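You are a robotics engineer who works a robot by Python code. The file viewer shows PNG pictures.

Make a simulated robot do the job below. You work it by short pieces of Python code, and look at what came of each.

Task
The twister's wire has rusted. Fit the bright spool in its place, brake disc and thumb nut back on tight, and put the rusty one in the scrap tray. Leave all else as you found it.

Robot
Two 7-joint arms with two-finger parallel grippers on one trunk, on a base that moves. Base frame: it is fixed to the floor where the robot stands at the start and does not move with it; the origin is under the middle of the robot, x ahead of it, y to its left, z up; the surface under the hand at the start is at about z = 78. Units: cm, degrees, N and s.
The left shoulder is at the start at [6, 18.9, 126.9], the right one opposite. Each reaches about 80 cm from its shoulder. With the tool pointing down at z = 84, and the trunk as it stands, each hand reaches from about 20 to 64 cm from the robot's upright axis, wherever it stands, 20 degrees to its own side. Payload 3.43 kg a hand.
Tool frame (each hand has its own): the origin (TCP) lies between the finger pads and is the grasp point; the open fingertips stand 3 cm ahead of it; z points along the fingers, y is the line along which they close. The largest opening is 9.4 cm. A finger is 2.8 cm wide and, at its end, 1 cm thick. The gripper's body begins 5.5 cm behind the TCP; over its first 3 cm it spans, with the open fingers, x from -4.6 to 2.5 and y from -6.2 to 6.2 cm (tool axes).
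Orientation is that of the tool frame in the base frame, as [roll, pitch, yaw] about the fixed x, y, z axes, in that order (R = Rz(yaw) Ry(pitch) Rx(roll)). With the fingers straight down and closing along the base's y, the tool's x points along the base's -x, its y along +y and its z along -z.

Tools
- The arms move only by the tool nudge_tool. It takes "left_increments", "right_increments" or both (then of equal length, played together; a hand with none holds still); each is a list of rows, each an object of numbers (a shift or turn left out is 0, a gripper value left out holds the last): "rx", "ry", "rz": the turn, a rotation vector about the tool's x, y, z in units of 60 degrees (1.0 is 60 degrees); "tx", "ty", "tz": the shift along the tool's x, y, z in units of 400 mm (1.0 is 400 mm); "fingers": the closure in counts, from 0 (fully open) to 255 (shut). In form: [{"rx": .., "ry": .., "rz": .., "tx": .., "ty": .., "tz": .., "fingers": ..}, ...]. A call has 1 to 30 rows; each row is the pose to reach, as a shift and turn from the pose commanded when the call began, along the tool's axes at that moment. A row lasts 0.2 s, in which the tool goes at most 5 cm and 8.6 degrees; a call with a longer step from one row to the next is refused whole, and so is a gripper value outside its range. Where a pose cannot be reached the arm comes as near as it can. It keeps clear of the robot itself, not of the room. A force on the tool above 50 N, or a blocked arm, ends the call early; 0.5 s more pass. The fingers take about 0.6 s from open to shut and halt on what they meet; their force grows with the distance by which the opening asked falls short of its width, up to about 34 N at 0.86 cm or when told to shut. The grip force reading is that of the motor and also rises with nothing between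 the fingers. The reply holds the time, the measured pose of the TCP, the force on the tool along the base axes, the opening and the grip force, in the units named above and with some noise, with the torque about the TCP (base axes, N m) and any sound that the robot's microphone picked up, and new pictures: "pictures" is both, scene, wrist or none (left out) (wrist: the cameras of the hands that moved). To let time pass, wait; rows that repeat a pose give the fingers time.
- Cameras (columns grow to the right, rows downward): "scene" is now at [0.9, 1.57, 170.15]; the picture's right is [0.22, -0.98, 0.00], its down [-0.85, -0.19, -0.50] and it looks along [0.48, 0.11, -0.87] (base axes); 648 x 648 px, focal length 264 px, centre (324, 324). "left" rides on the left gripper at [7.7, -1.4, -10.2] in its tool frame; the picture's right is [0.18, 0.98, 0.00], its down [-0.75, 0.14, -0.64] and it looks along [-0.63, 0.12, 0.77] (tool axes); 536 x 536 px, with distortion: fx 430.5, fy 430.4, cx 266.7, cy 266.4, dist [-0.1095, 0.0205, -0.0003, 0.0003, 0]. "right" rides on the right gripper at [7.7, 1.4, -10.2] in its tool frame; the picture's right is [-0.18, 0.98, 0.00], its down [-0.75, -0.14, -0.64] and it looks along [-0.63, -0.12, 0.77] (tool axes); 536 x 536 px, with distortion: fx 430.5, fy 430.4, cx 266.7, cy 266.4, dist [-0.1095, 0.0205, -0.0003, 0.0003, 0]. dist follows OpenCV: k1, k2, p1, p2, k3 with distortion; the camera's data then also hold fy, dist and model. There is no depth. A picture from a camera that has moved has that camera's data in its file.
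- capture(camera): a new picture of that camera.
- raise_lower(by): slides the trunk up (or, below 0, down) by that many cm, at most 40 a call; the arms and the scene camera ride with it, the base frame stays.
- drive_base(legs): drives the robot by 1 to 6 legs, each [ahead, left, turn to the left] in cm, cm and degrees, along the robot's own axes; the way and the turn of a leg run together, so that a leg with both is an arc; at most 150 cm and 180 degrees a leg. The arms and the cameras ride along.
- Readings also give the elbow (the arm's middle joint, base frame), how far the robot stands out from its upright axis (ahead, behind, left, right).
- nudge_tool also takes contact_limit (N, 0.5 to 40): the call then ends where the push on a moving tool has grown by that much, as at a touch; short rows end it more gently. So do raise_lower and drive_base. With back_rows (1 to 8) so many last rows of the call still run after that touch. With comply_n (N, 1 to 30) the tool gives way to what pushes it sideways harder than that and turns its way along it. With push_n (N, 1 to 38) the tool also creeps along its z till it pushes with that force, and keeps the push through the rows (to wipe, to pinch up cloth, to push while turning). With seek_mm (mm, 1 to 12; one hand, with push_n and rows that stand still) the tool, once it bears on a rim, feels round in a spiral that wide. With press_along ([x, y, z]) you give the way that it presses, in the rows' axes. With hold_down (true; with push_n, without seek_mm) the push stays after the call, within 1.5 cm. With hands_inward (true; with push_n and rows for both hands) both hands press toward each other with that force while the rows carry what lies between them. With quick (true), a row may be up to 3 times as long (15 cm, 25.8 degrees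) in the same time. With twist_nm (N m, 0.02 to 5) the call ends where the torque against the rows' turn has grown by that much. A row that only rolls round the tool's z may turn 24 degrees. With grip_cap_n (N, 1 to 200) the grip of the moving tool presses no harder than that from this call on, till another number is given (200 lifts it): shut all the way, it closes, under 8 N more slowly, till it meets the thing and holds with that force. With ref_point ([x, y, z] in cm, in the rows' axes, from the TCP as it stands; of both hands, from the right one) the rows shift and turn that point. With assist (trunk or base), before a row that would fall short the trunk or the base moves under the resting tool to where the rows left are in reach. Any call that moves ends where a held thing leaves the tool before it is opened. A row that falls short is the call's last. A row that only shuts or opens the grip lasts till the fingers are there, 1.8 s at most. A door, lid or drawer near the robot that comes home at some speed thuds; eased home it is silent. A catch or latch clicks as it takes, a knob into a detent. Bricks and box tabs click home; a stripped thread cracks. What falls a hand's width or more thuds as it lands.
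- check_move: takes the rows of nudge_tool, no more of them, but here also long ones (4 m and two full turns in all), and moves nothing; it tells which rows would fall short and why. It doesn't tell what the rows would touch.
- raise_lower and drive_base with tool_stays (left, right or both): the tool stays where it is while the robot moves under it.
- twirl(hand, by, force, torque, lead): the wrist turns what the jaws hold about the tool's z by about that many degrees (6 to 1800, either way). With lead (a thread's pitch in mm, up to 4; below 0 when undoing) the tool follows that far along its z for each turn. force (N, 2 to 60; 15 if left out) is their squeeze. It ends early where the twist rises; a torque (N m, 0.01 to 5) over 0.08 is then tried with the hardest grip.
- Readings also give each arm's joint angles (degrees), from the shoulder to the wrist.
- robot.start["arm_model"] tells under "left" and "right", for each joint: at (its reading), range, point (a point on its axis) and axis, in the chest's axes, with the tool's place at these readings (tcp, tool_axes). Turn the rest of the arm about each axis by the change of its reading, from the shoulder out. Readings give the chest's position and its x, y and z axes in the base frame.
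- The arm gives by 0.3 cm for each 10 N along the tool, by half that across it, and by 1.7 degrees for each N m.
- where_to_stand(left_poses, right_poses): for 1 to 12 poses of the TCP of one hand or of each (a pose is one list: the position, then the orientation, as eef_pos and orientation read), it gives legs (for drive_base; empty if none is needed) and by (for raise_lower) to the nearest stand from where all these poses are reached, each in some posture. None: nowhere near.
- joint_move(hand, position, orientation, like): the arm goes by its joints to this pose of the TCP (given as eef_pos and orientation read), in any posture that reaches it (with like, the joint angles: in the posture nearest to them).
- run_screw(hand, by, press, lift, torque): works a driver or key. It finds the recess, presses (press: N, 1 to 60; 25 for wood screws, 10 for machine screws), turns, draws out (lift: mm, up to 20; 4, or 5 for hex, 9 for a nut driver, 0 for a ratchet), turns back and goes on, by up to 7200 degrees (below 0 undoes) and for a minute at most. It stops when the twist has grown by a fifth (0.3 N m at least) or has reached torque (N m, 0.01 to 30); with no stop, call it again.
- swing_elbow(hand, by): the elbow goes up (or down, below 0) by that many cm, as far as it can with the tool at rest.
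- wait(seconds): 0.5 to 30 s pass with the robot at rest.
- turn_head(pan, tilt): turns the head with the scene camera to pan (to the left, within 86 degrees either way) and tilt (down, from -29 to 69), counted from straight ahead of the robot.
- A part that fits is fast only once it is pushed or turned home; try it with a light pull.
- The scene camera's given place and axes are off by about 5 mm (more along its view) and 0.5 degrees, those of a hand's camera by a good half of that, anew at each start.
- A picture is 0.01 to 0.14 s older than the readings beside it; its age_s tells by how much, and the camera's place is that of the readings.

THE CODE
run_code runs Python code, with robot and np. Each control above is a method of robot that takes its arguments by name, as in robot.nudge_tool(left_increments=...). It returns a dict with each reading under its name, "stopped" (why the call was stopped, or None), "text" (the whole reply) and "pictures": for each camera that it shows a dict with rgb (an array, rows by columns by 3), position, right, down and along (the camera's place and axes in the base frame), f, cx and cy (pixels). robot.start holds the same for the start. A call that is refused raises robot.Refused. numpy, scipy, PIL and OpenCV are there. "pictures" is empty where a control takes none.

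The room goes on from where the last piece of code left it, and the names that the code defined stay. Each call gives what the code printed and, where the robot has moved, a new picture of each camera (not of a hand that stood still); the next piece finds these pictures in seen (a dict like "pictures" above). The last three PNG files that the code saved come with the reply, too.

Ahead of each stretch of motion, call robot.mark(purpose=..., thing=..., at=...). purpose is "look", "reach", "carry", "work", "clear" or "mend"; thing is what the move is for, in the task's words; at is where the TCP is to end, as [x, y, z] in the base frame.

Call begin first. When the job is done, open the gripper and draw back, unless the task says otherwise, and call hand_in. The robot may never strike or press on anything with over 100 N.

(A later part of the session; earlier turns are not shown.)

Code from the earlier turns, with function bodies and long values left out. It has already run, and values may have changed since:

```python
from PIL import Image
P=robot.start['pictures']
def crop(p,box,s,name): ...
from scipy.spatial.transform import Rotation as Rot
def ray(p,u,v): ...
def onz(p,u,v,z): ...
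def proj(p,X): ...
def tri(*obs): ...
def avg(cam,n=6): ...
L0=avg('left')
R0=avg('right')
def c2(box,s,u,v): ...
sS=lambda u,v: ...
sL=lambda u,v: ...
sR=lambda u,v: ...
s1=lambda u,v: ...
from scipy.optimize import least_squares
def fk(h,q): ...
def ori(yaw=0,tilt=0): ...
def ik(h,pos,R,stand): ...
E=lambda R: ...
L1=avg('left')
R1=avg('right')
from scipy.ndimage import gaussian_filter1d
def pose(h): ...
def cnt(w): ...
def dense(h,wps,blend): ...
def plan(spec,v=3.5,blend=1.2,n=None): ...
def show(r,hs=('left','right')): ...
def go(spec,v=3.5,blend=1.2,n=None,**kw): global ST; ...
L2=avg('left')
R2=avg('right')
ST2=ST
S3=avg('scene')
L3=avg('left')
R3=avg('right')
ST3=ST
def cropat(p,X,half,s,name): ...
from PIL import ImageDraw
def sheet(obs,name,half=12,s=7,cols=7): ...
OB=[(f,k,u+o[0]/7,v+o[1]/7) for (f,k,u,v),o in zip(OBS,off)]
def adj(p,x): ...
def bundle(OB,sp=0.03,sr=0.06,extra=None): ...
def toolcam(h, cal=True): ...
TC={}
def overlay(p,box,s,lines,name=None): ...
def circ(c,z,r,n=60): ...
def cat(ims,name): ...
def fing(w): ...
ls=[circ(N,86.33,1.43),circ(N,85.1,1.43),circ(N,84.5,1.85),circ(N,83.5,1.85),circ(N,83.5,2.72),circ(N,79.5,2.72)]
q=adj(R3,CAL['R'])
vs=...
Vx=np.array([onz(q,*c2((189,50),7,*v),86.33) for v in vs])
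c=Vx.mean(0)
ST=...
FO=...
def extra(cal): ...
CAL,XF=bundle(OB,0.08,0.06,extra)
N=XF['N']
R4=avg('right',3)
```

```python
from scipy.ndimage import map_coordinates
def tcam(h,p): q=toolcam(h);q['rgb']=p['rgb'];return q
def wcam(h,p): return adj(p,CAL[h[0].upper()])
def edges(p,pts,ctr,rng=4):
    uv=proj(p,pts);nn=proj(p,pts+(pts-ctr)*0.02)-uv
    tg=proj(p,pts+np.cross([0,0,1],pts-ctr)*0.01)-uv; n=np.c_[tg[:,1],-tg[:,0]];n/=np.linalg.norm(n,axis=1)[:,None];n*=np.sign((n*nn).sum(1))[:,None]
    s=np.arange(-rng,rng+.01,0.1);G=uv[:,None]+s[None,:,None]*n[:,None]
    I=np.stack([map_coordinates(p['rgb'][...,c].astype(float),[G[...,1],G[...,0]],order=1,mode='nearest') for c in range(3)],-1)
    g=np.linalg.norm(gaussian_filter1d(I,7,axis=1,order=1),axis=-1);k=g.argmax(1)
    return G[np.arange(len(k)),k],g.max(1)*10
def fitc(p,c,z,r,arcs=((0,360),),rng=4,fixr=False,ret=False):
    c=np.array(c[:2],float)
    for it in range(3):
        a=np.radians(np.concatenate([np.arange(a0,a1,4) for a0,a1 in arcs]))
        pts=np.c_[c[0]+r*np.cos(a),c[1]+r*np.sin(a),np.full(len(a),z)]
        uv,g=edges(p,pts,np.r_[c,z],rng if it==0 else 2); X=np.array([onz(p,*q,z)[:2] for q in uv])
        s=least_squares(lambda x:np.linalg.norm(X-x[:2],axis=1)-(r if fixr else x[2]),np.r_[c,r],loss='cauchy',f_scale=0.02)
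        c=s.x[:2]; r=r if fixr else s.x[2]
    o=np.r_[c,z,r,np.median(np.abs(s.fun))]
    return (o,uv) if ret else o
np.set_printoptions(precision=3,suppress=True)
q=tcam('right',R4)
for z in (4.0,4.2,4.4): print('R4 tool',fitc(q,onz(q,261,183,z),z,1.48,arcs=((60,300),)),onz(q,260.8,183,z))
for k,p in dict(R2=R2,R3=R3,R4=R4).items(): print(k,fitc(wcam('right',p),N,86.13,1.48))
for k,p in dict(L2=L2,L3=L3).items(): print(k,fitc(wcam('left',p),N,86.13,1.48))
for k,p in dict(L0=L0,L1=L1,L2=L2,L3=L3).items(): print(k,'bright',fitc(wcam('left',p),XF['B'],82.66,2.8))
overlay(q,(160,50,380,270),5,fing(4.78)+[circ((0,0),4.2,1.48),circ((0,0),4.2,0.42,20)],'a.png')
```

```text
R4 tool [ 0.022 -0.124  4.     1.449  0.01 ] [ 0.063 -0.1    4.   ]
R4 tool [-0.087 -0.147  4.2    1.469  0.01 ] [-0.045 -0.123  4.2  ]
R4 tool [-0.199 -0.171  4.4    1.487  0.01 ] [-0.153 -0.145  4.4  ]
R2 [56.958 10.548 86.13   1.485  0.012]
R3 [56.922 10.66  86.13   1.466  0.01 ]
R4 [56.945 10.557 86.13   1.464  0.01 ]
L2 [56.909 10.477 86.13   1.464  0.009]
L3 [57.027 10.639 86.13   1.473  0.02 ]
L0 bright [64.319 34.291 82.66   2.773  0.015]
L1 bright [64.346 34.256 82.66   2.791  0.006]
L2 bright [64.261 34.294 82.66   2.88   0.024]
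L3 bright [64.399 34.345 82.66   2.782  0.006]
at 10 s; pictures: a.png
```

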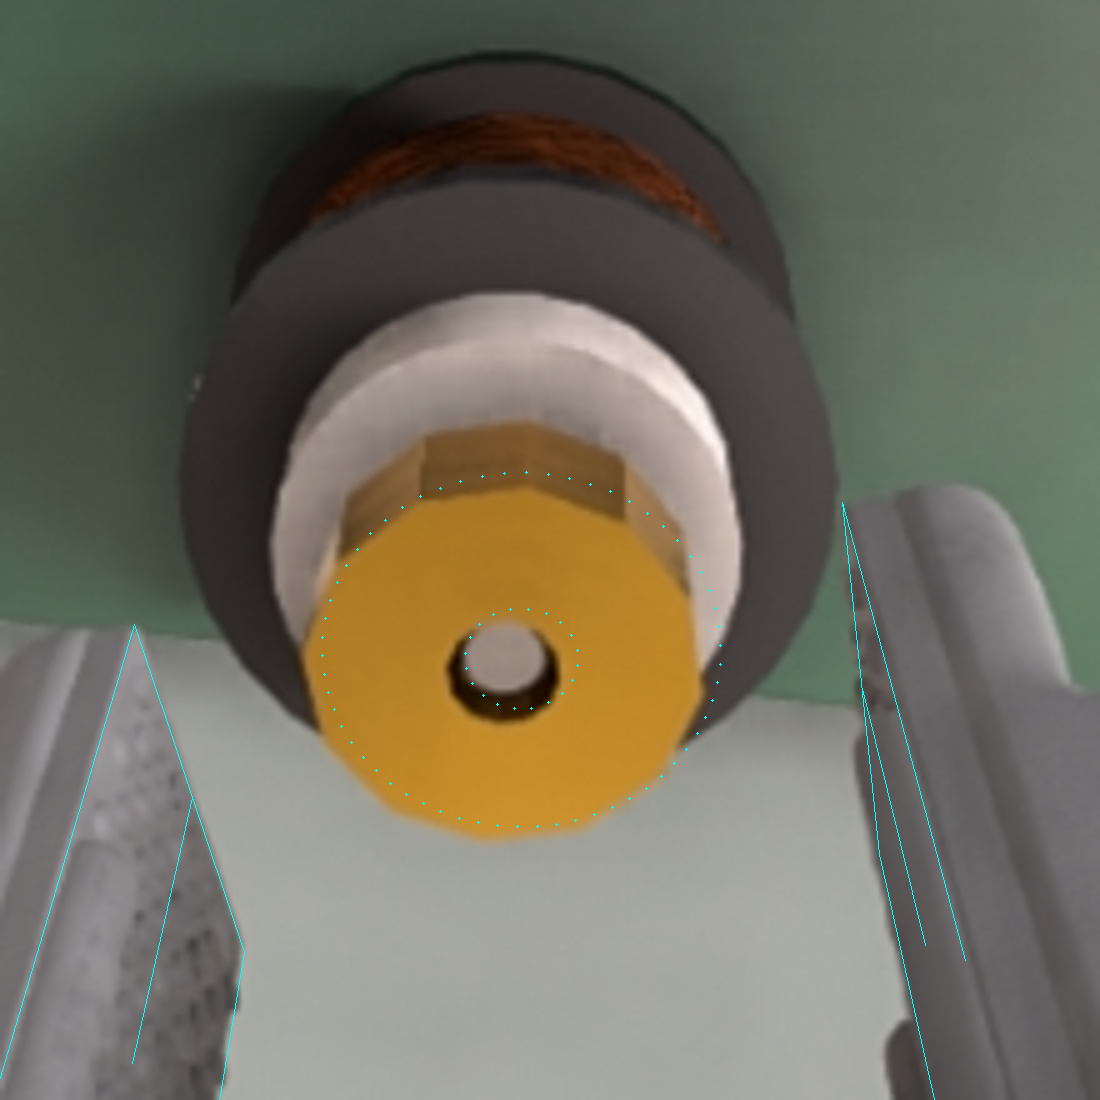

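```python
def rel(h,t,rot=(0,0,0),n=4,w=None,hold=0,**kw):
    global ST
    u=0.5-0.5*np.cos(np.pi*np.arange(1,n+1)/n);u=np.r_[u,np.ones(hold)]
    rows=[dict(tx=float(t[0]*k/40),ty=float(t[1]*k/40),tz=float(t[2]*k/40),rx=float(rot[0]*k/60),ry=float(rot[1]*k/60),rz=float(rot[2]*k/60),**({} if w is None else {'fingers':round(cnt(w))})) for k in u]
    ST=robot.nudge_tool(**{h+'_increments':rows},**kw);show(ST,[h]);return ST
rel('right',(-0.07,-0.13,2.6),n=5)
R5=avg('right',3);q=tcam('right',R5);print(fitc(q,(0,0),1.6,1.47,arcs=((-60,60),(120,240))))
if ST['stopped'] is None and np.linalg.norm(ST['right_force'])<4:
    robot.mark(purpose="work",thing="thumb nut",at=[56.95,10.58,87.9])
    ST=robot.twirl(hand='right',by=-360,force=20,torque=1.0,lead=-1.0);show(ST,['right'])
    R6=avg('right',3);L6=avg('left',3)
    crop(L6,(150,215,280,345),7,'a.png')
```

```text
t 11.6 stopped None
right [56.94, 10.46, 87.84] [-179.6, 0.2, -170.7] F [-0.6, 0.2, -0.1] T [-0.02, 0.03, 0.0] w 4.66 g 0.0 q [-43.7, 50.7, 18.2, 73.5, -0.7, 37.5, 19.8]
  > right joints allow a turn about the tool's z of: [150.0, -190.0]
[0.009 0.022 1.6   1.459 0.01 ]
t 28.9 stopped None
right [56.88, 10.53, 88.03] [-179.3, 0.0, -171.2] F [-1.1, -1.2, 0.5] T [-0.01, 0.0, 0.0] w 4.47 g 0.1 q [-43.7, 48.8, 21.9, 70.5, -0.9, 39.0, 20.5]
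  > fingers rolled: -360.0
  > strokes: 4
at 29 s; pictures: scene, right, a.png
```

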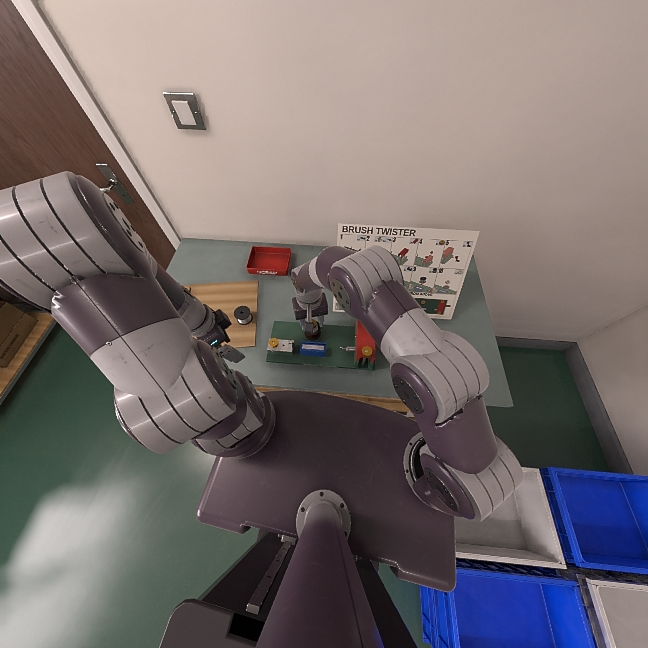

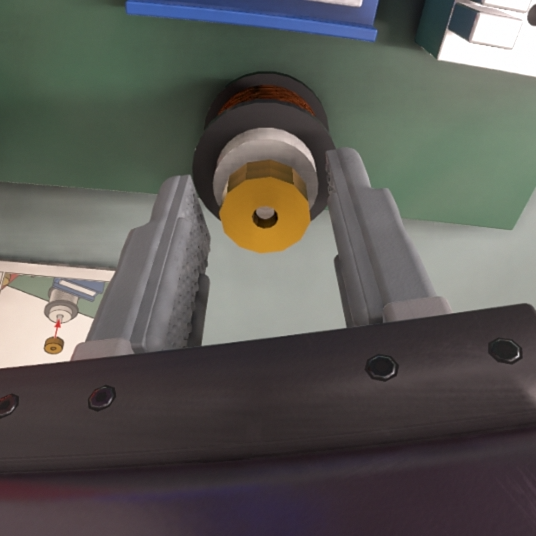

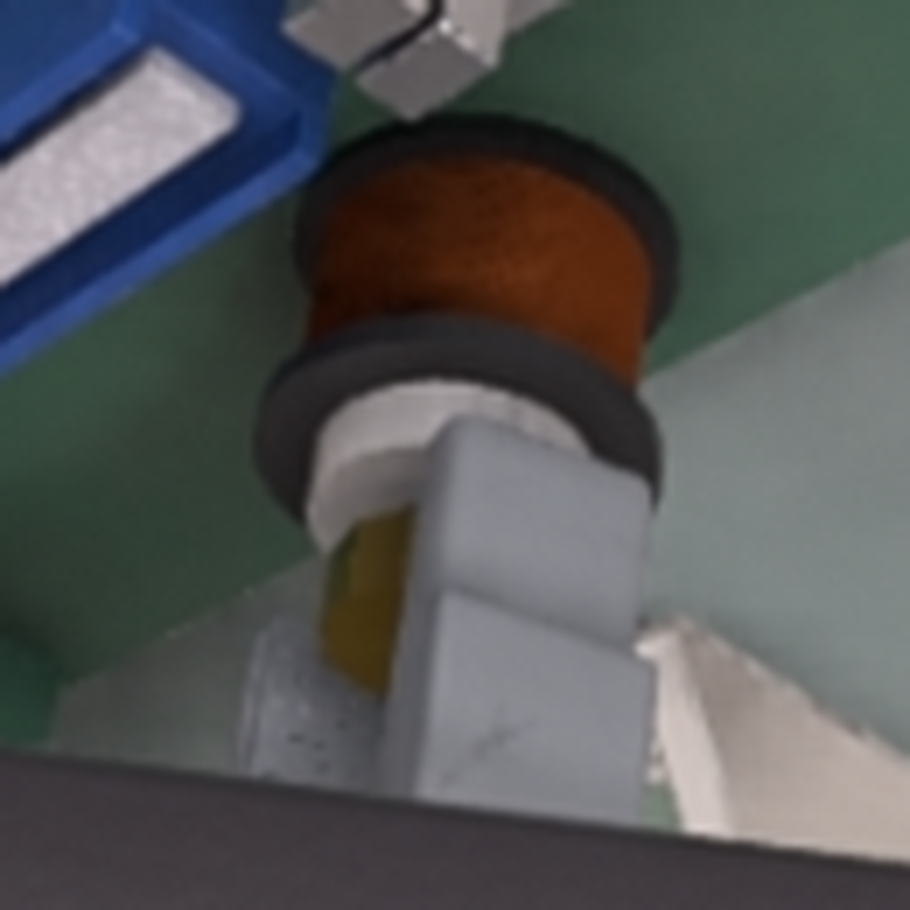

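```python
q5=tcam('right',R5);q6=tcam('right',R6)
cat([overlay(q5,(205,120,325,265),6,[]),overlay(q6,(205,120,325,265),6,[])],'a.png')
for q in (q5,q6):
    print('nut',fitc(q,(0,0),1.6,1.47,arcs=((-60,60),(120,240))),'disc',fitc(q,(0,0),4.43,1.9,arcs=((-70,70),),fixr=True),'spool',fitc(q,(0,0),8.4,2.8,arcs=((-60,60),),fixr=True))
cat([overlay(q5,(245,195,285,235),16,[circ((0,0),1.6,0.42,20)]),overlay(q6,(245,195,285,235),16,[circ((0,0),1.6,0.42,20)])],'b.png')
```

```text
nut [0.009 0.022 1.6   1.459 0.01 ] disc [-0.009  0.025  4.43   1.9    0.003] spool [-0.007  0.046  8.4    2.8    0.005]
nut [0.12  0.058 1.6   1.443 0.009] disc [0.094 0.082 4.43  1.9   0.007] spool [0.046 0.119 8.4   2.8   0.013]
at 29 s; pictures: a.png, b.png
```

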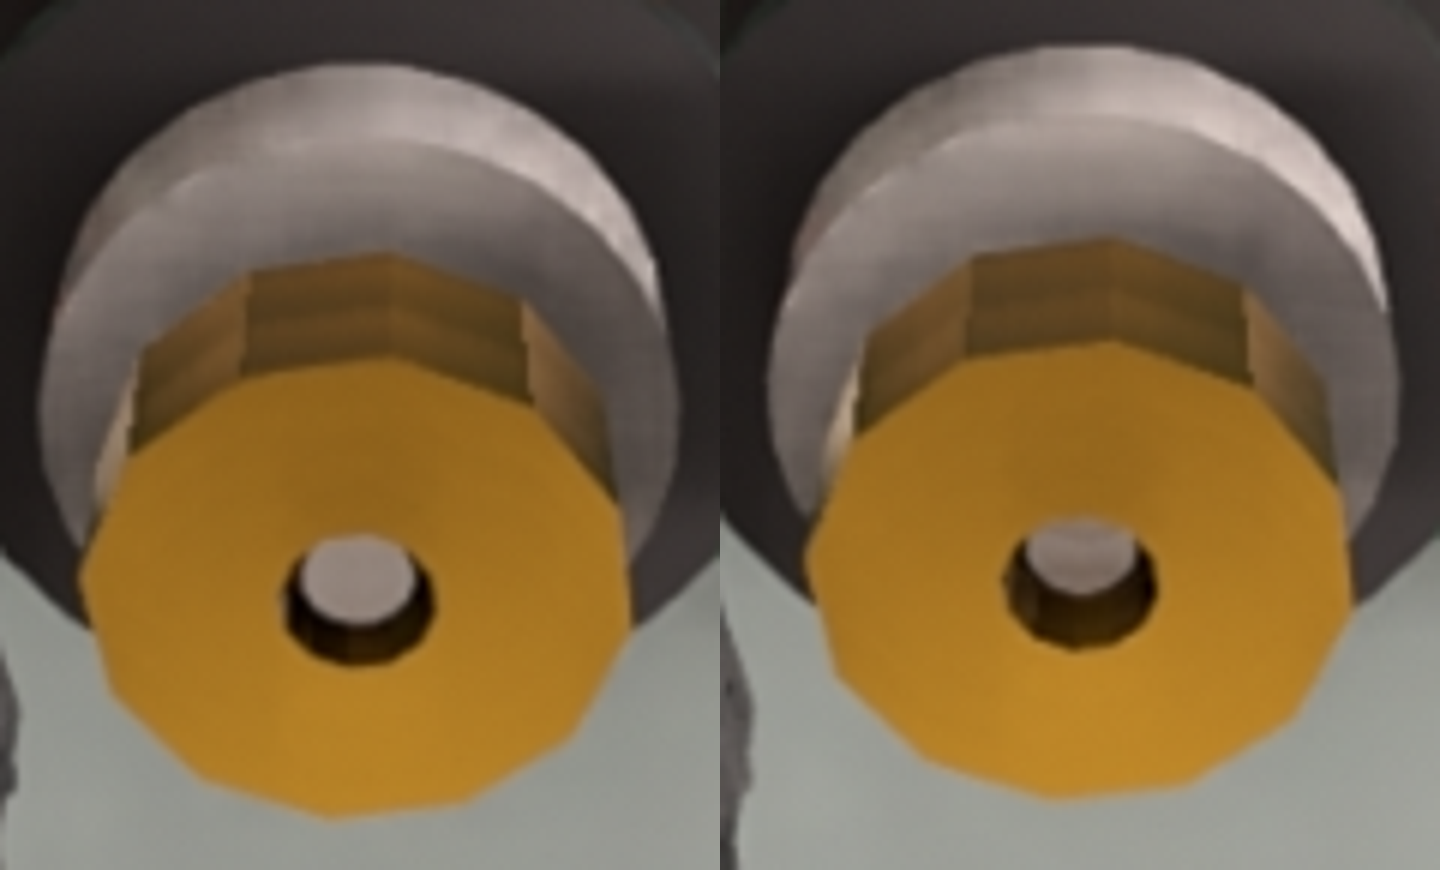

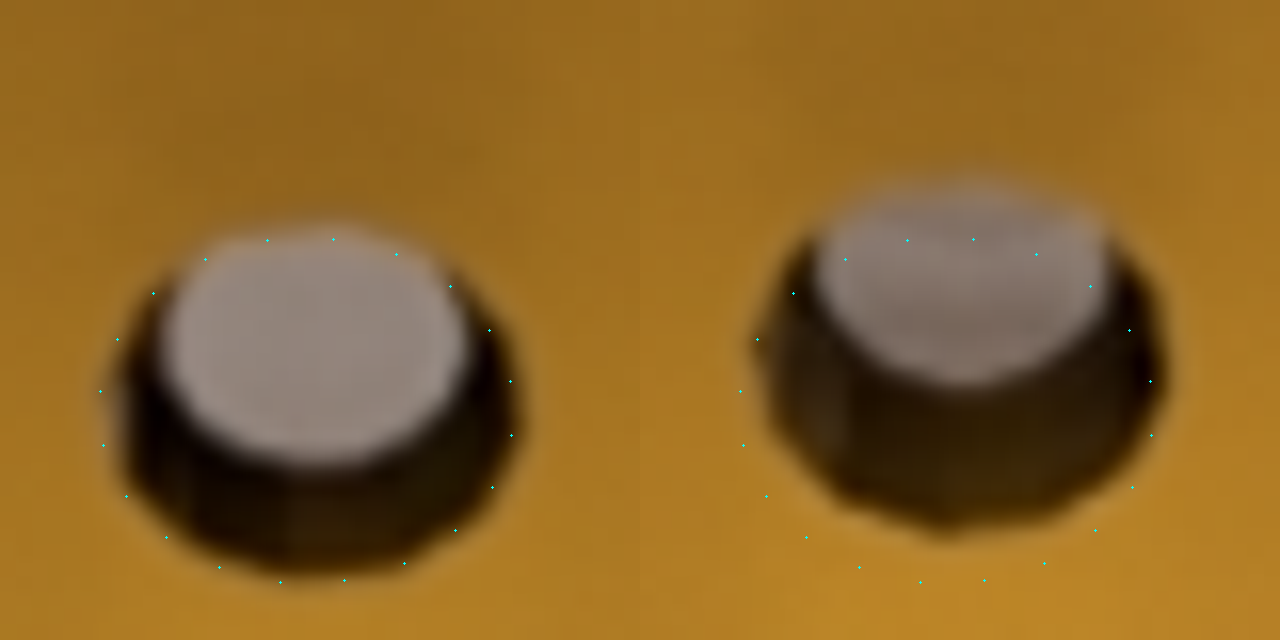

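```python
ST=robot.twirl(hand='right',by=-1800,force=15,lead=-1.0);show(ST,['right'])
R7=avg('right',3);L7=avg('left',3);q=tcam('right',R7)
print('nut',fitc(q,(0,0),1.6,1.47,arcs=((-60,60),(120,240)),rng=7))
cat([overlay(q,(205,100,325,265),5,[]),overlay(L7,(150,215,280,345),6,[])],'a.png')
```

```text
t 76.1 stopped it has come off its thread and is still held
right [56.98, 10.46, 88.93] [179.9, -0.1, -0.7] F [0.0, -1.0, -0.2] T [0.03, 0.04, 0.02] w 2.88 g 12.7 q [-43.5, 46.1, 25.1, 68.8, -0.2, 39.9, -150.6]
  > fingers rolled: -1250.0
  > strokes: 8
  > stopped: it has come off its thread and is still held
nut [0.024 0.002 1.6   1.461 0.013]
at 76 s; pictures: scene, right, a.png
```

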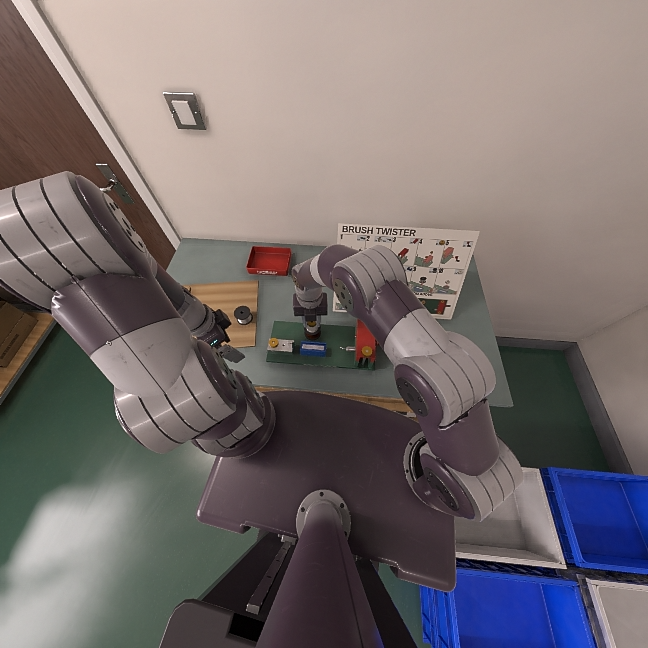

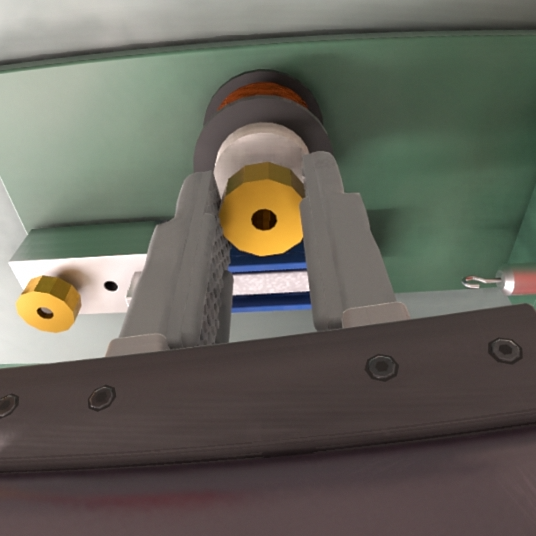

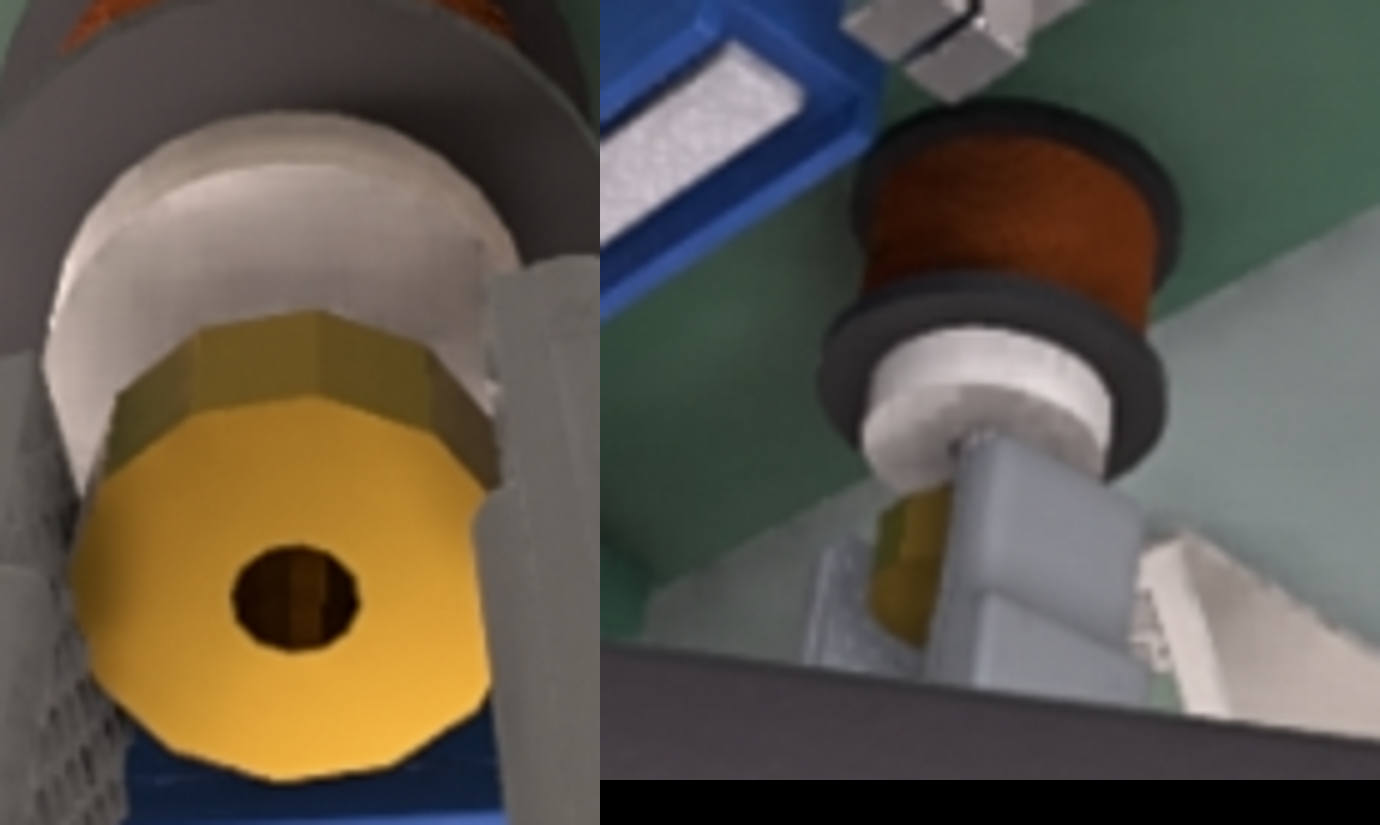

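```python
ST7=ST
robot.mark(purpose="carry",thing="thumb nut",at=[49,-14,98])
rel('right',(0,0,-3.2),n=4)
spec={'right':dict(wps=[((55.5,6,97),ori(170)),((49,-14,98),ori(135))]),
      'left':dict(wps=[((51,22,98),ori(-42,6)),((56.95,10.57,94),ori(-25)),((56.95,10.57,90.2),ori(-25))],w=5.6)}
c=robot.check_move(**plan(spec))['text'];print(c)
if 'every row' in c and ST['stopped'] is None:
    robot.mark(purpose="reach",thing="brake disc",at=[56.95,10.57,86.5])
    go(spec)
    L8=avg('left',3);ST8=ST
    cropat(L8,[56.95,10.57,84],85,6,'a.png')
```

```text
t 77.4 stopped None
right [57.01, 10.51, 92.07] [179.9, -0.1, -0.7] F [0.5, 0.6, -0.8] T [0.0, 0.01, 0.0] w 2.83 g 32.4 q [-43.5, 42.2, 24.1, 70.6, -0.2, 43.1, -150.5]
  > right joints allow a turn about the tool's z of: [320.0, -20.0]
every row is in reach
t 80.9 stopped None
right [48.95, -14.05, 98.01] [-180.0, 0.3, -44.9] F [-0.1, 0.1, -0.9] T [0.0, -0.01, 0.01] w 2.83 g 32.8 q [-12.0, 10.6, 34.0, 103.2, 0.4, 32.2, -138.4]
left [56.85, 10.51, 90.44] [-179.8, 0.1, 154.8] F [1.2, -0.3, -0.1] T [0.03, -0.01, -0.06] w 5.62 g 0.1 q [-8.1, 34.2, 15.7, 112.7, 0.6, 17.3, -2.6]
  > left joints allow a turn about the tool's z of: [170.0, -170.0]
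  > right joints allow a turn about the tool's z of: [310.0, -30.0]
a.png (185, 74, 355, 244) 6
at 81 s; pictures: scene, right, left, a.png
```

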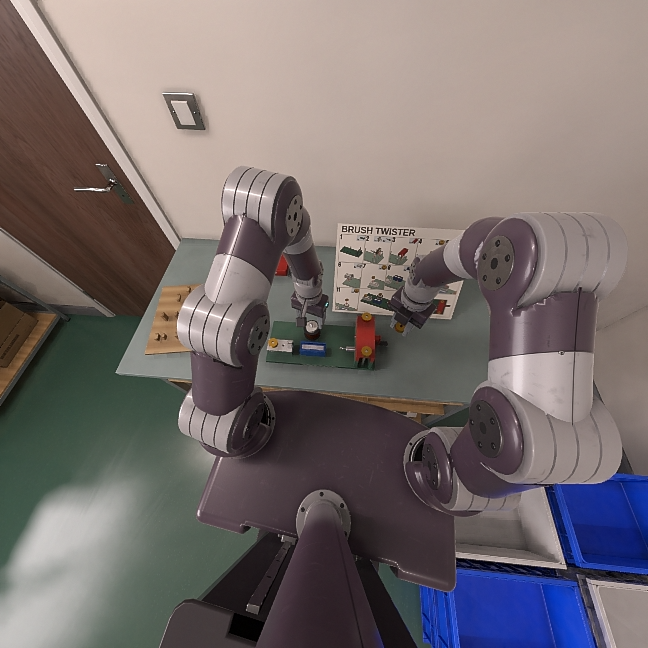

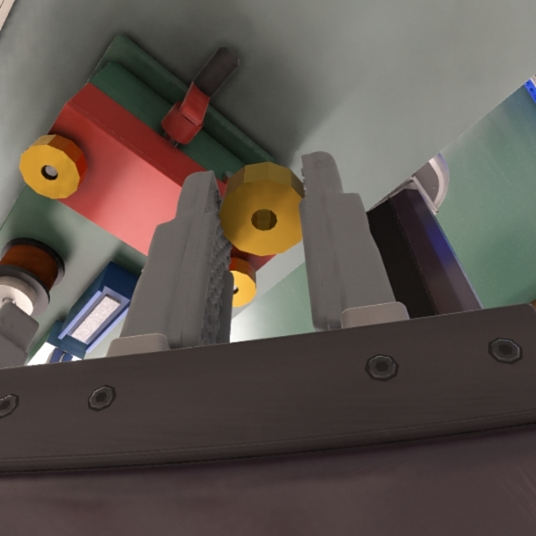

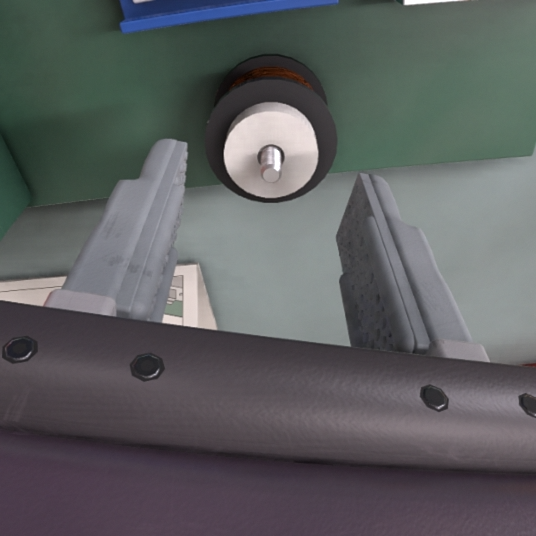

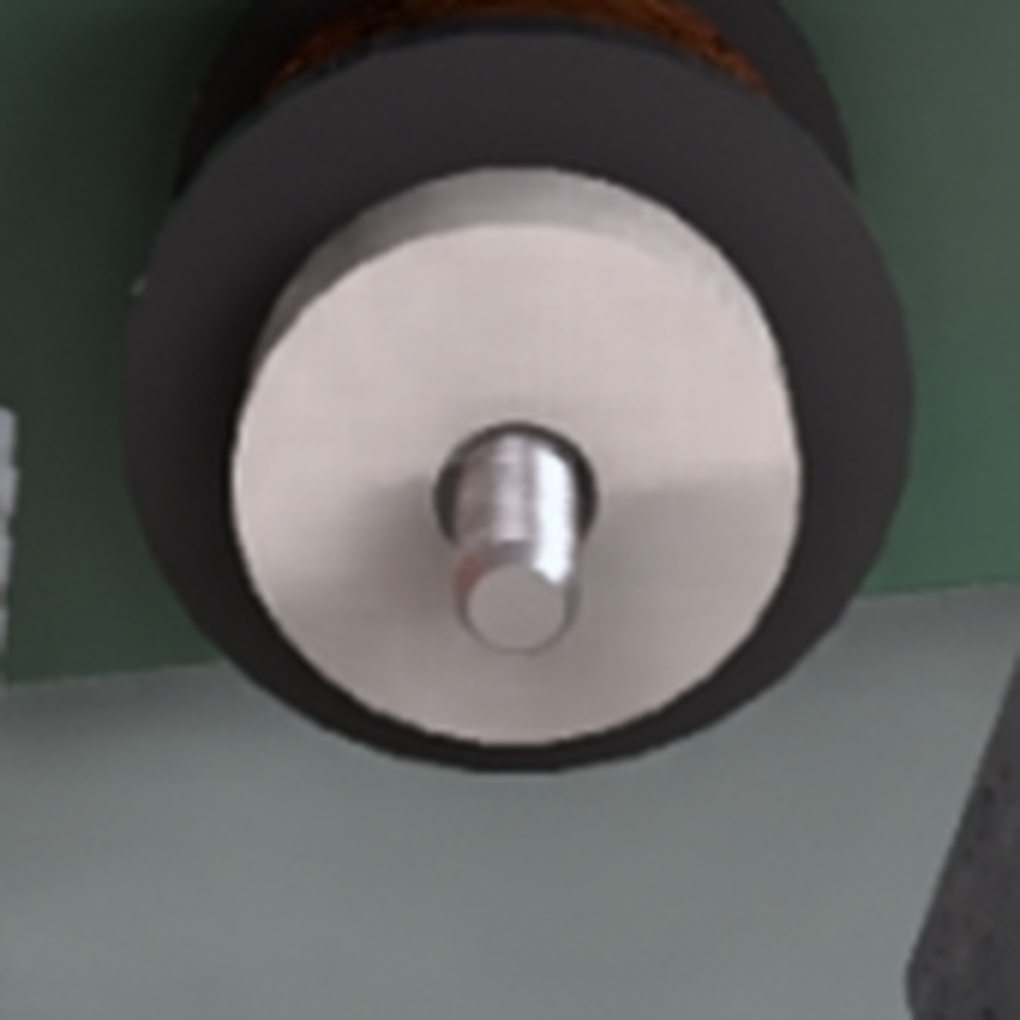

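```python
q=tcam('left',L8)
for z in (5.9,6.1,6.3): print('disc',fitc(q,onz(q,270.5,156,z),z,1.9,arcs=((70,290),)),'spool',fitc(q,onz(q,270.5,156,z),z+1,2.8,arcs=((70,290),)))
w=wcam('left',L8);print(fitc(w,N,84.3,1.9,arcs=((-130,80),)),fitc(w,N,83.3,2.8,arcs=((-130,80),)))
for z in (4.3,4.5,4.7): print('tip',onz(q,*c2((185,74),6,517,608),z))
R8=avg('right',3);print('nut in hand',fitc(tcam('right',R8),(0,0),1.6,1.47,arcs=((-50,50),(130,230))))
```

```text
disc [-0.022  0.146  5.9    1.892  0.004] spool [-0.019  0.154  6.9    2.771  0.005]
disc [-0.117  0.166  6.1    1.916  0.004] spool [-0.108  0.173  7.1    2.804  0.005]
disc [-0.213  0.186  6.3    1.94   0.004] spool [-0.199  0.192  7.3    2.837  0.005]
[56.899 10.566 84.3    1.899  0.004] [56.897 10.569 83.3    2.782  0.005]
tip [0.027 0.129 4.3  ]
tip [-0.079  0.151  4.5  ]
tip [-0.184  0.173  4.7  ]
nut in hand [0.024 0.005 1.6   1.458 0.015]
at 81 s; pictures: none, as the robot has not moved
```

```python
def grip(h,w,**kw):
    global ST
    ST=robot.nudge_tool(**{h+'_increments':[{'fingers':round(cnt(w))}]},**kw);show(ST,[h]);return ST
rel('left',(-0.085,0.16,3.8),n=5)
L9=avg('left',3);q=tcam('left',L9);f=fitc(q,(0,0),2.2,1.9,arcs=((110,250),(70,110),(250,290)));print(f)
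if ST['stopped'] is None and np.linalg.norm(ST['left_force'])<4:
    grip('left',0,grip_cap_n=20);ST10=ST
    L10=avg('left',3);q=tcam('left',L10);print(fitc(q,(0,0),2.2,1.9,arcs=((120,240),(-50,50))))
    overlay(q,(180,100,360,280),5,[circ((0,0),2.2,1.9)],'a.png')
```

```text
t 82.2 stopped None
left [57.1, 10.59, 86.5] [-179.8, 0.1, 154.8] F [-0.5, -0.4, 0.2] T [-0.02, -0.03, 0.0] w 5.62 g 0.0 q [-7.8, 40.0, 17.9, 109.4, 0.8, 12.6, -3.1]
  > left joints allow a turn about the tool's z of: [170.0, -170.0]
[ 0.003 -0.056  2.2    1.913  0.003]
t 83.5 stopped None
left [57.1, 10.58, 86.51] [-179.9, 0.3, 154.7] F [-0.1, -0.3, -1.0] T [0.01, -0.01, 0.04] w 3.56 g 20.8 q [-7.8, 39.9, 18.0, 109.5, 0.6, 12.4, -3.0]
  > left joints allow a turn about the tool's z of: [170.0, -170.0]
[ 0.022 -0.011  2.2    1.905  0.004]
at 84 s; pictures: scene, left, a.png
```

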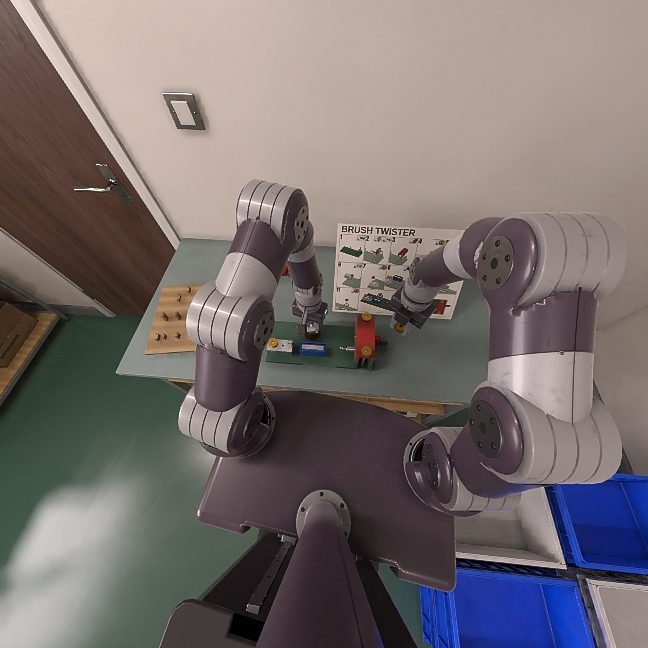

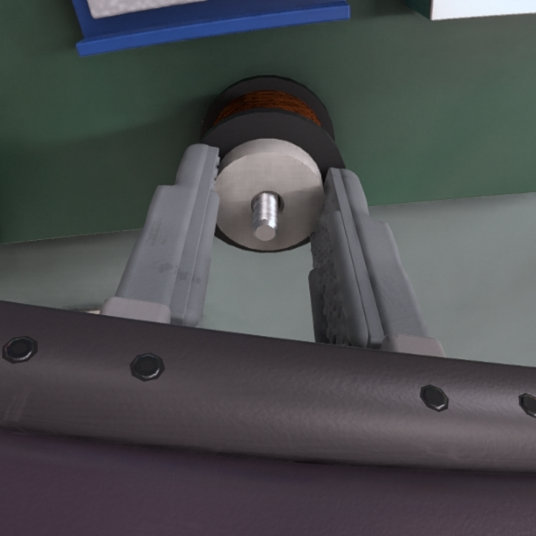

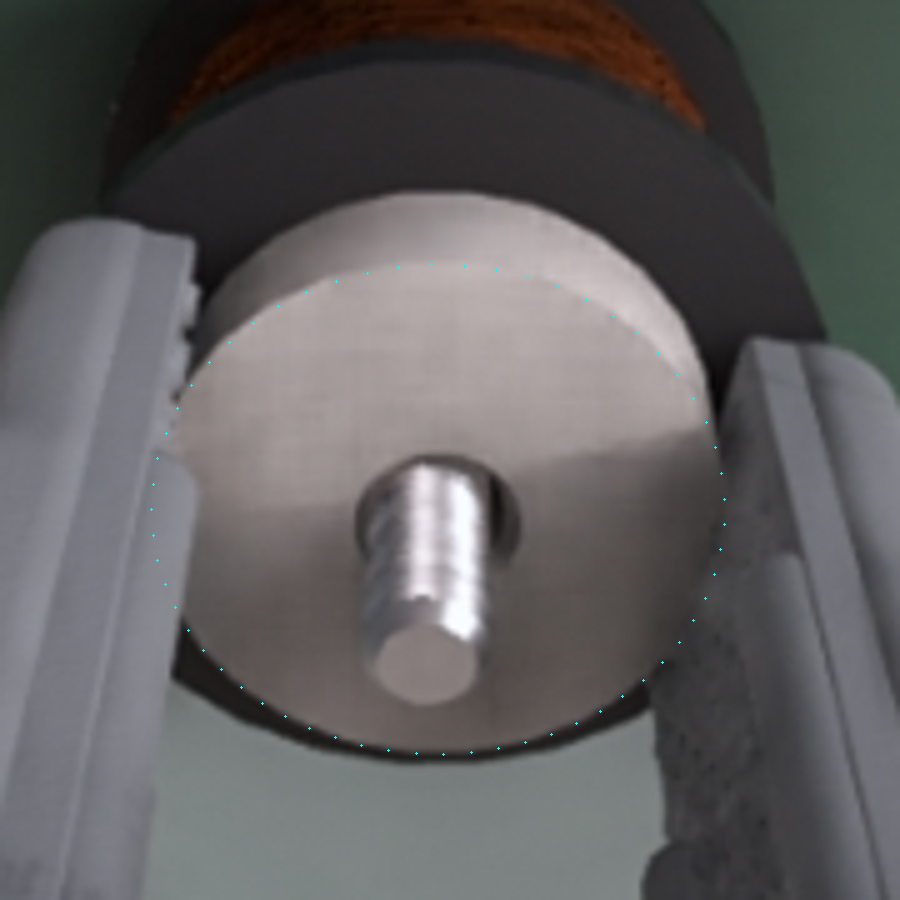

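```python
p0,r0=pose('left')
robot.mark(purpose="carry",thing="brake disc",at=[68,19,81.3])
go({'left':dict(wps=[(p0+[0,0,5.5],None),((66.5,17.8,90),ori(-12)),((68,19,86),ori(-10)),((68,19,82.0),ori(-10))])},v=2.6,blend=0.9)
if ST['stopped'] is None:
    rel('left',(0,0,1.2),n=8,contact_limit=3)
L11=avg('left',3);q=tcam('left',L11);print(fitc(q,(0,0),2.2,1.9,arcs=((120,240),(-50,50))))
```

```text
t 86.5 stopped None
left [67.86, 19.09, 82.06] [179.8, 0.0, 169.9] F [-0.3, 0.3, 0.1] T [-0.01, 0.02, -0.03] w 3.56 g 20.7 q [8.1, 56.6, 12.9, 87.0, -0.6, 23.4, -2.5]
  > left joints allow a turn about the tool's z of: [170.0, -170.0]
t 88.6 stopped stopped in row 8 (left hand): the force on the tool changed by as much as was asked; the commanded pose now lies on the row's line, as far along as the tool got
left [67.99, 18.96, 81.12] [179.8, 0.0, 169.9] F [0.7, -0.2, 0.3] T [-0.02, -0.04, -0.02] w 3.56 g 20.6 q [8.1, 58.1, 13.1, 85.8, -0.6, 22.8, -2.5]
  > left joints allow a turn about the tool's z of: [170.0, -170.0]
  > stopped in row 8 (left hand): the force on the tool changed by as much as was asked; the commanded pose now lies on the row's line, as far along as the tool got
[ 0.027 -0.008  2.2    1.906  0.004]
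at 89 s; pictures: scene, left
```

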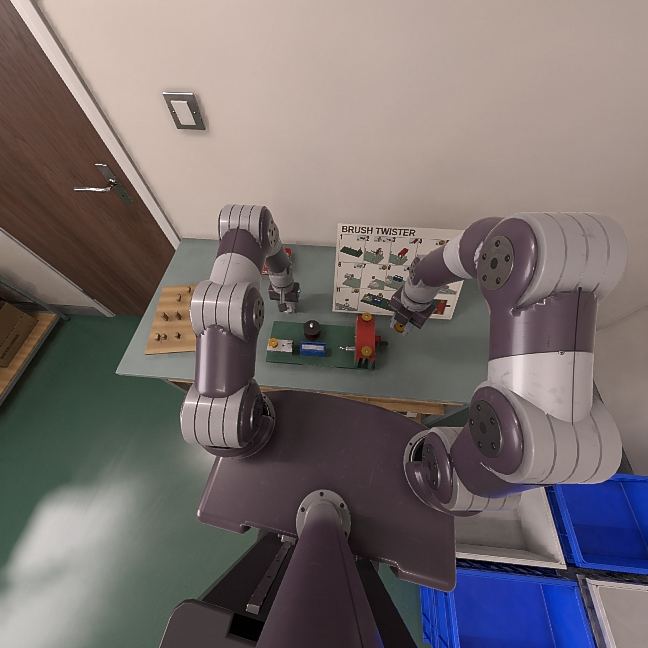

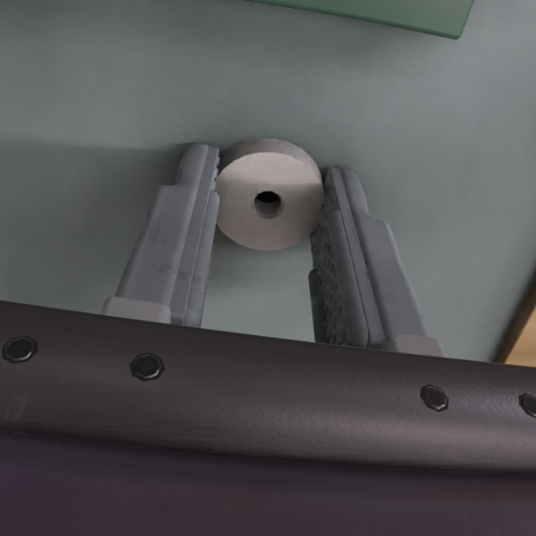

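```python
DISC=np.array([67.93,19.02,81.12])
robot.mark(purpose="clear",thing="brake disc",at=[68,19,88])
grip('left',5.6)
L12=avg('left',2)
POST=np.array([56.94,10.56])
Rg=ori(-20,30);G=np.r_[POST,83.1]-1.0*Rg.apply([0,0,1]);print(G)
p0,r0=pose('left')
spec={'left':dict(wps=[(p0+[0,0,6],None),((65,16.8,91),ori(-12,10)),(G+[0,0,7.5],Rg),(G,Rg)],w=7.8,w_from=0.15)}
c=robot.check_move(**plan(spec,v=3))['text'];print(c)
robot.mark(purpose="reach",thing="rusty spool",at=[float(x) for x in G])
if 'every row' in c:
    go(spec,v=3.0,blend=1.0)
    L13=avg('left',3);w=wcam('left',L13);print(fitc(w,POST,83.3,2.8,arcs=((-90,50),(110,210))))
    overlay(w,(120,80,420,340),4,[circ(POST,83.3,2.8)],'a.png')
```

```text
t 89.2 stopped None
left [67.98, 18.98, 81.11] [179.8, 0.0, 169.9] F [-0.8, 0.1, 0.6] T [-0.03, 0.01, 0.03] w 5.66 g 0.1 q [8.1, 58.2, 13.1, 85.8, -0.6, 22.9, -2.6]
  > left joints allow a turn about the tool's z of: [170.0, -170.0]
[56.47  10.731 83.966]
every row is in reach
t 92.8 stopped None
left [56.43, 10.67, 84.01] [-179.7, 29.7, 160.2] F [0.4, -0.3, 0.5] T [0.03, -0.02, 0.05] w 7.85 g 0.1 q [-9.3, 24.3, 55.1, 105.0, 3.6, -34.1, 0.9]
  > left joints allow a turn about the tool's z of: [170.0, -170.0]
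[56.953 10.62  83.3    2.785  0.006]
at 93 s; pictures: scene, left, a.png
```

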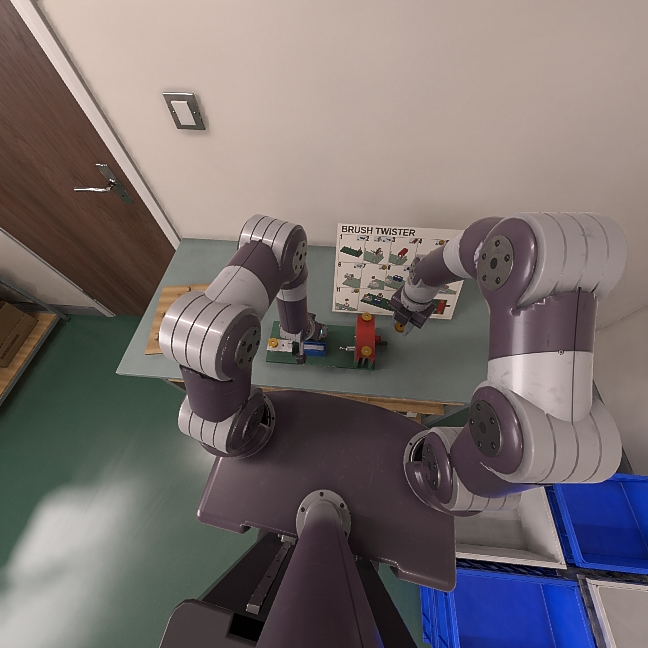

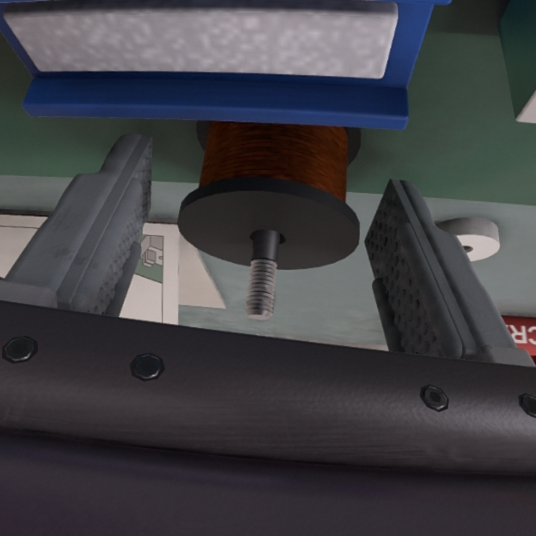

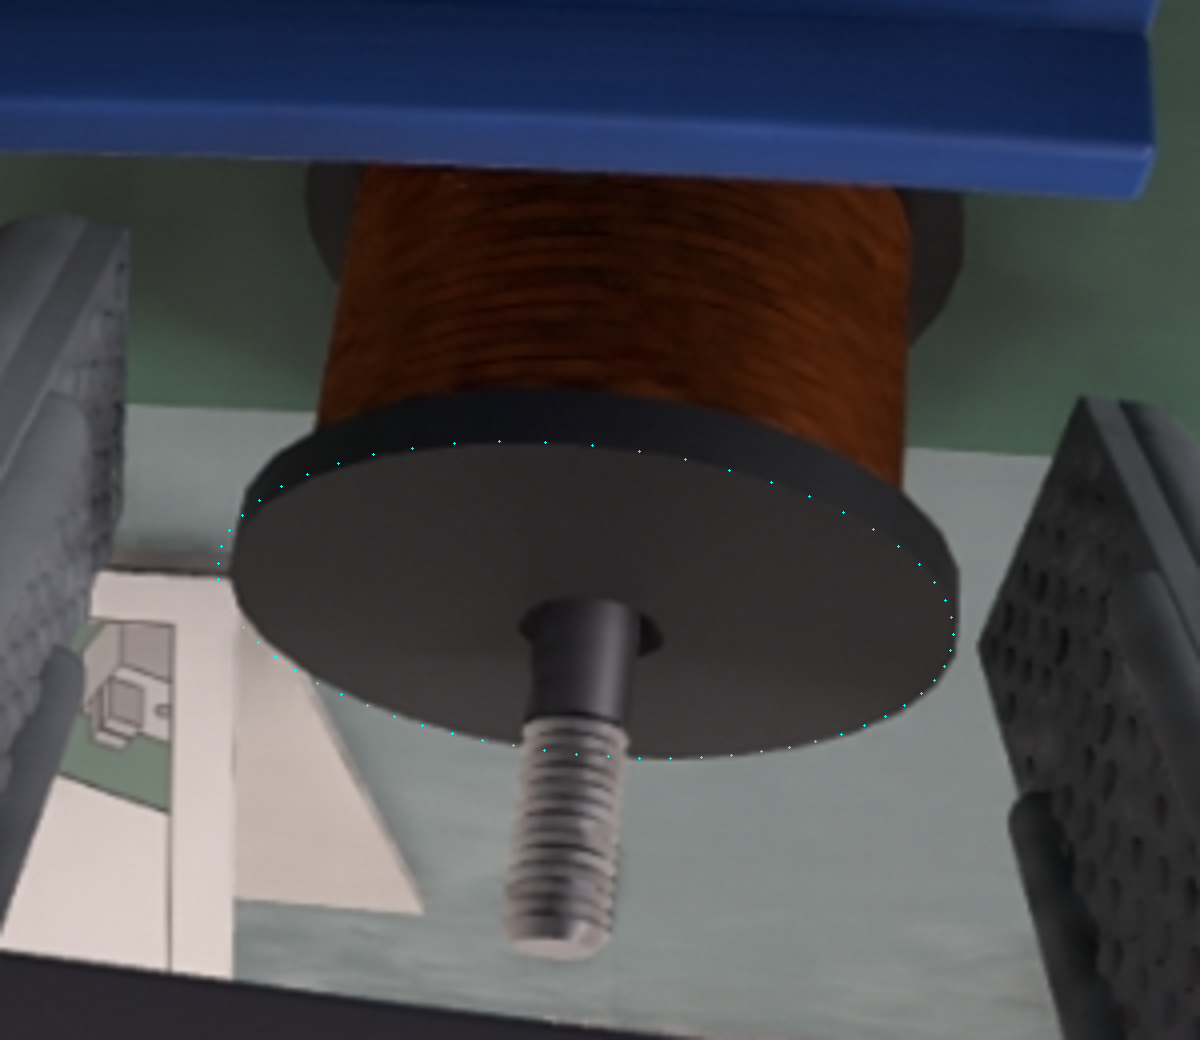

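```python
robot.mark(purpose="carry",thing="rusty spool",at=[89.2,26.5,83])
grip('left',0,grip_cap_n=28)
p0,r0=pose('left')
go({'left':dict(wps=[(p0+[0,0,8.5],None)])},n=9,contact_limit=15)
L14=avg('left',3);ST14=ST
w=wcam('left',L1)
for q in [(260,265),(395,270)]: print('tray foot',onz(w,*q,77.95))
for q in [(260,286),(395,291),(256,335),(390,350),(403,315)]: print('tray rim',onz(w,*q,81))
for q in [(254,248),(291,249),(290,270),(247,269)]: print('tray rim scene',onz(S3,*q,81))
```

```text
t 93.7 stopped None
left [56.41, 10.65, 84.04] [-179.9, 29.9, 160.2] F [0.7, 1.0, 2.9] T [0.01, -0.02, -0.02] w 5.42 g 26.7 q [-9.5, 24.3, 55.2, 105.0, 4.0, -34.5, 0.8]
  > left joints allow a turn about the tool's z of: [170.0, -170.0]
t 97.7 stopped None
left [56.5, 10.88, 92.55] [-179.8, 29.9, 160.3] F [0.5, 0.3, -2.6] T [0.04, 0.02, 0.01] w 5.45 g 26.9 q [-9.1, 8.4, 47.6, 117.1, 5.1, -23.1, -1.0]
  > left joints allow a turn about the tool's z of: [170.0, -180.0]
tray foot [83.723 19.52  77.95 ]
tray foot [85.556 34.294 77.95 ]
tray rim [83.984 19.533 81.   ]
tray rim [85.793 33.635 81.   ]
tray rim [91.629 18.419 81.   ]
tray rim [95.707 34.261 81.   ]
tray rim [89.598 34.997 81.   ]
tray rim scene [95.994 33.991 81.   ]
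tray rim scene [94.853 19.027 81.   ]
tray rim scene [83.791 19.164 81.   ]
tray rim scene [84.937 35.653 81.   ]
at 98 s; pictures: scene, left
```

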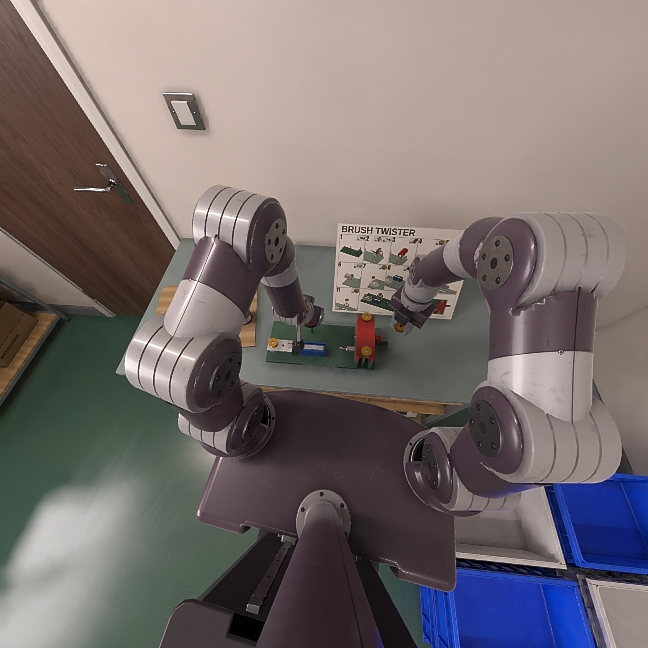

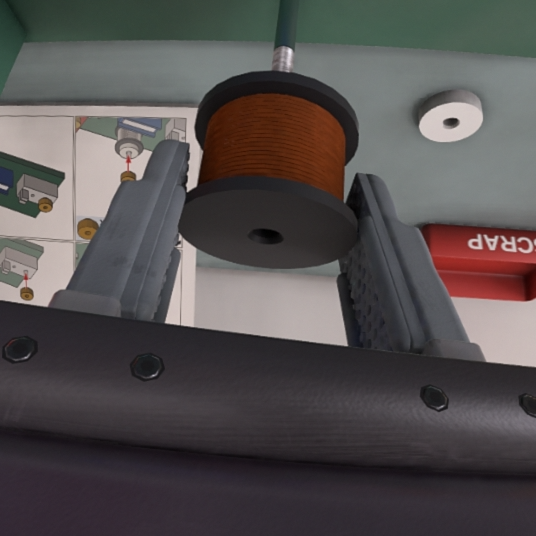

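```python
spec={'left':dict(wps=[((72,19.5,92),ori(-10,30)),((89.1,26.3,90.5),ori(-2,30)),((89.1,26.3,83.9),ori(-2,30))])}
c=robot.check_move(**plan(spec,v=3.2))['text'];print(c)
c2_=robot.check_move(**plan({'left':dict(wps=[((89.1,26.3,82.3),ori(-2,30))])}))['text'];print(c2_)
if 'every row' in c and 'every row' in c2_:
    go(spec,v=3.0,blend=1.0)
    L15=avg('left',2)
    if ST['stopped'] is None and np.linalg.norm(ST['left_force'])<5:
        p0,r0=pose('left');rel('left',r0.inv().apply([0,0,-1.5]),n=8,contact_limit=4)
```

```text
left hand would fall short: row 14, 15, 16, 17, 18, 19 (row 14: joint 5 at its end (1 is at the shoulder); short by 3.2 cm and 1.0 degrees; another posture of the arm reaches the last pose; with assist the robot looks for a place from which the rows are in reach)
left hand would fall short: row 11, 13, 14, 15 (row 11: the arm can't take that pose from this posture; short by 0.6 cm and 0.0 degrees; another posture of the arm reaches the last pose; with assist the robot looks for a place from which the rows are in reach)
at 98 s; pictures: scene
```

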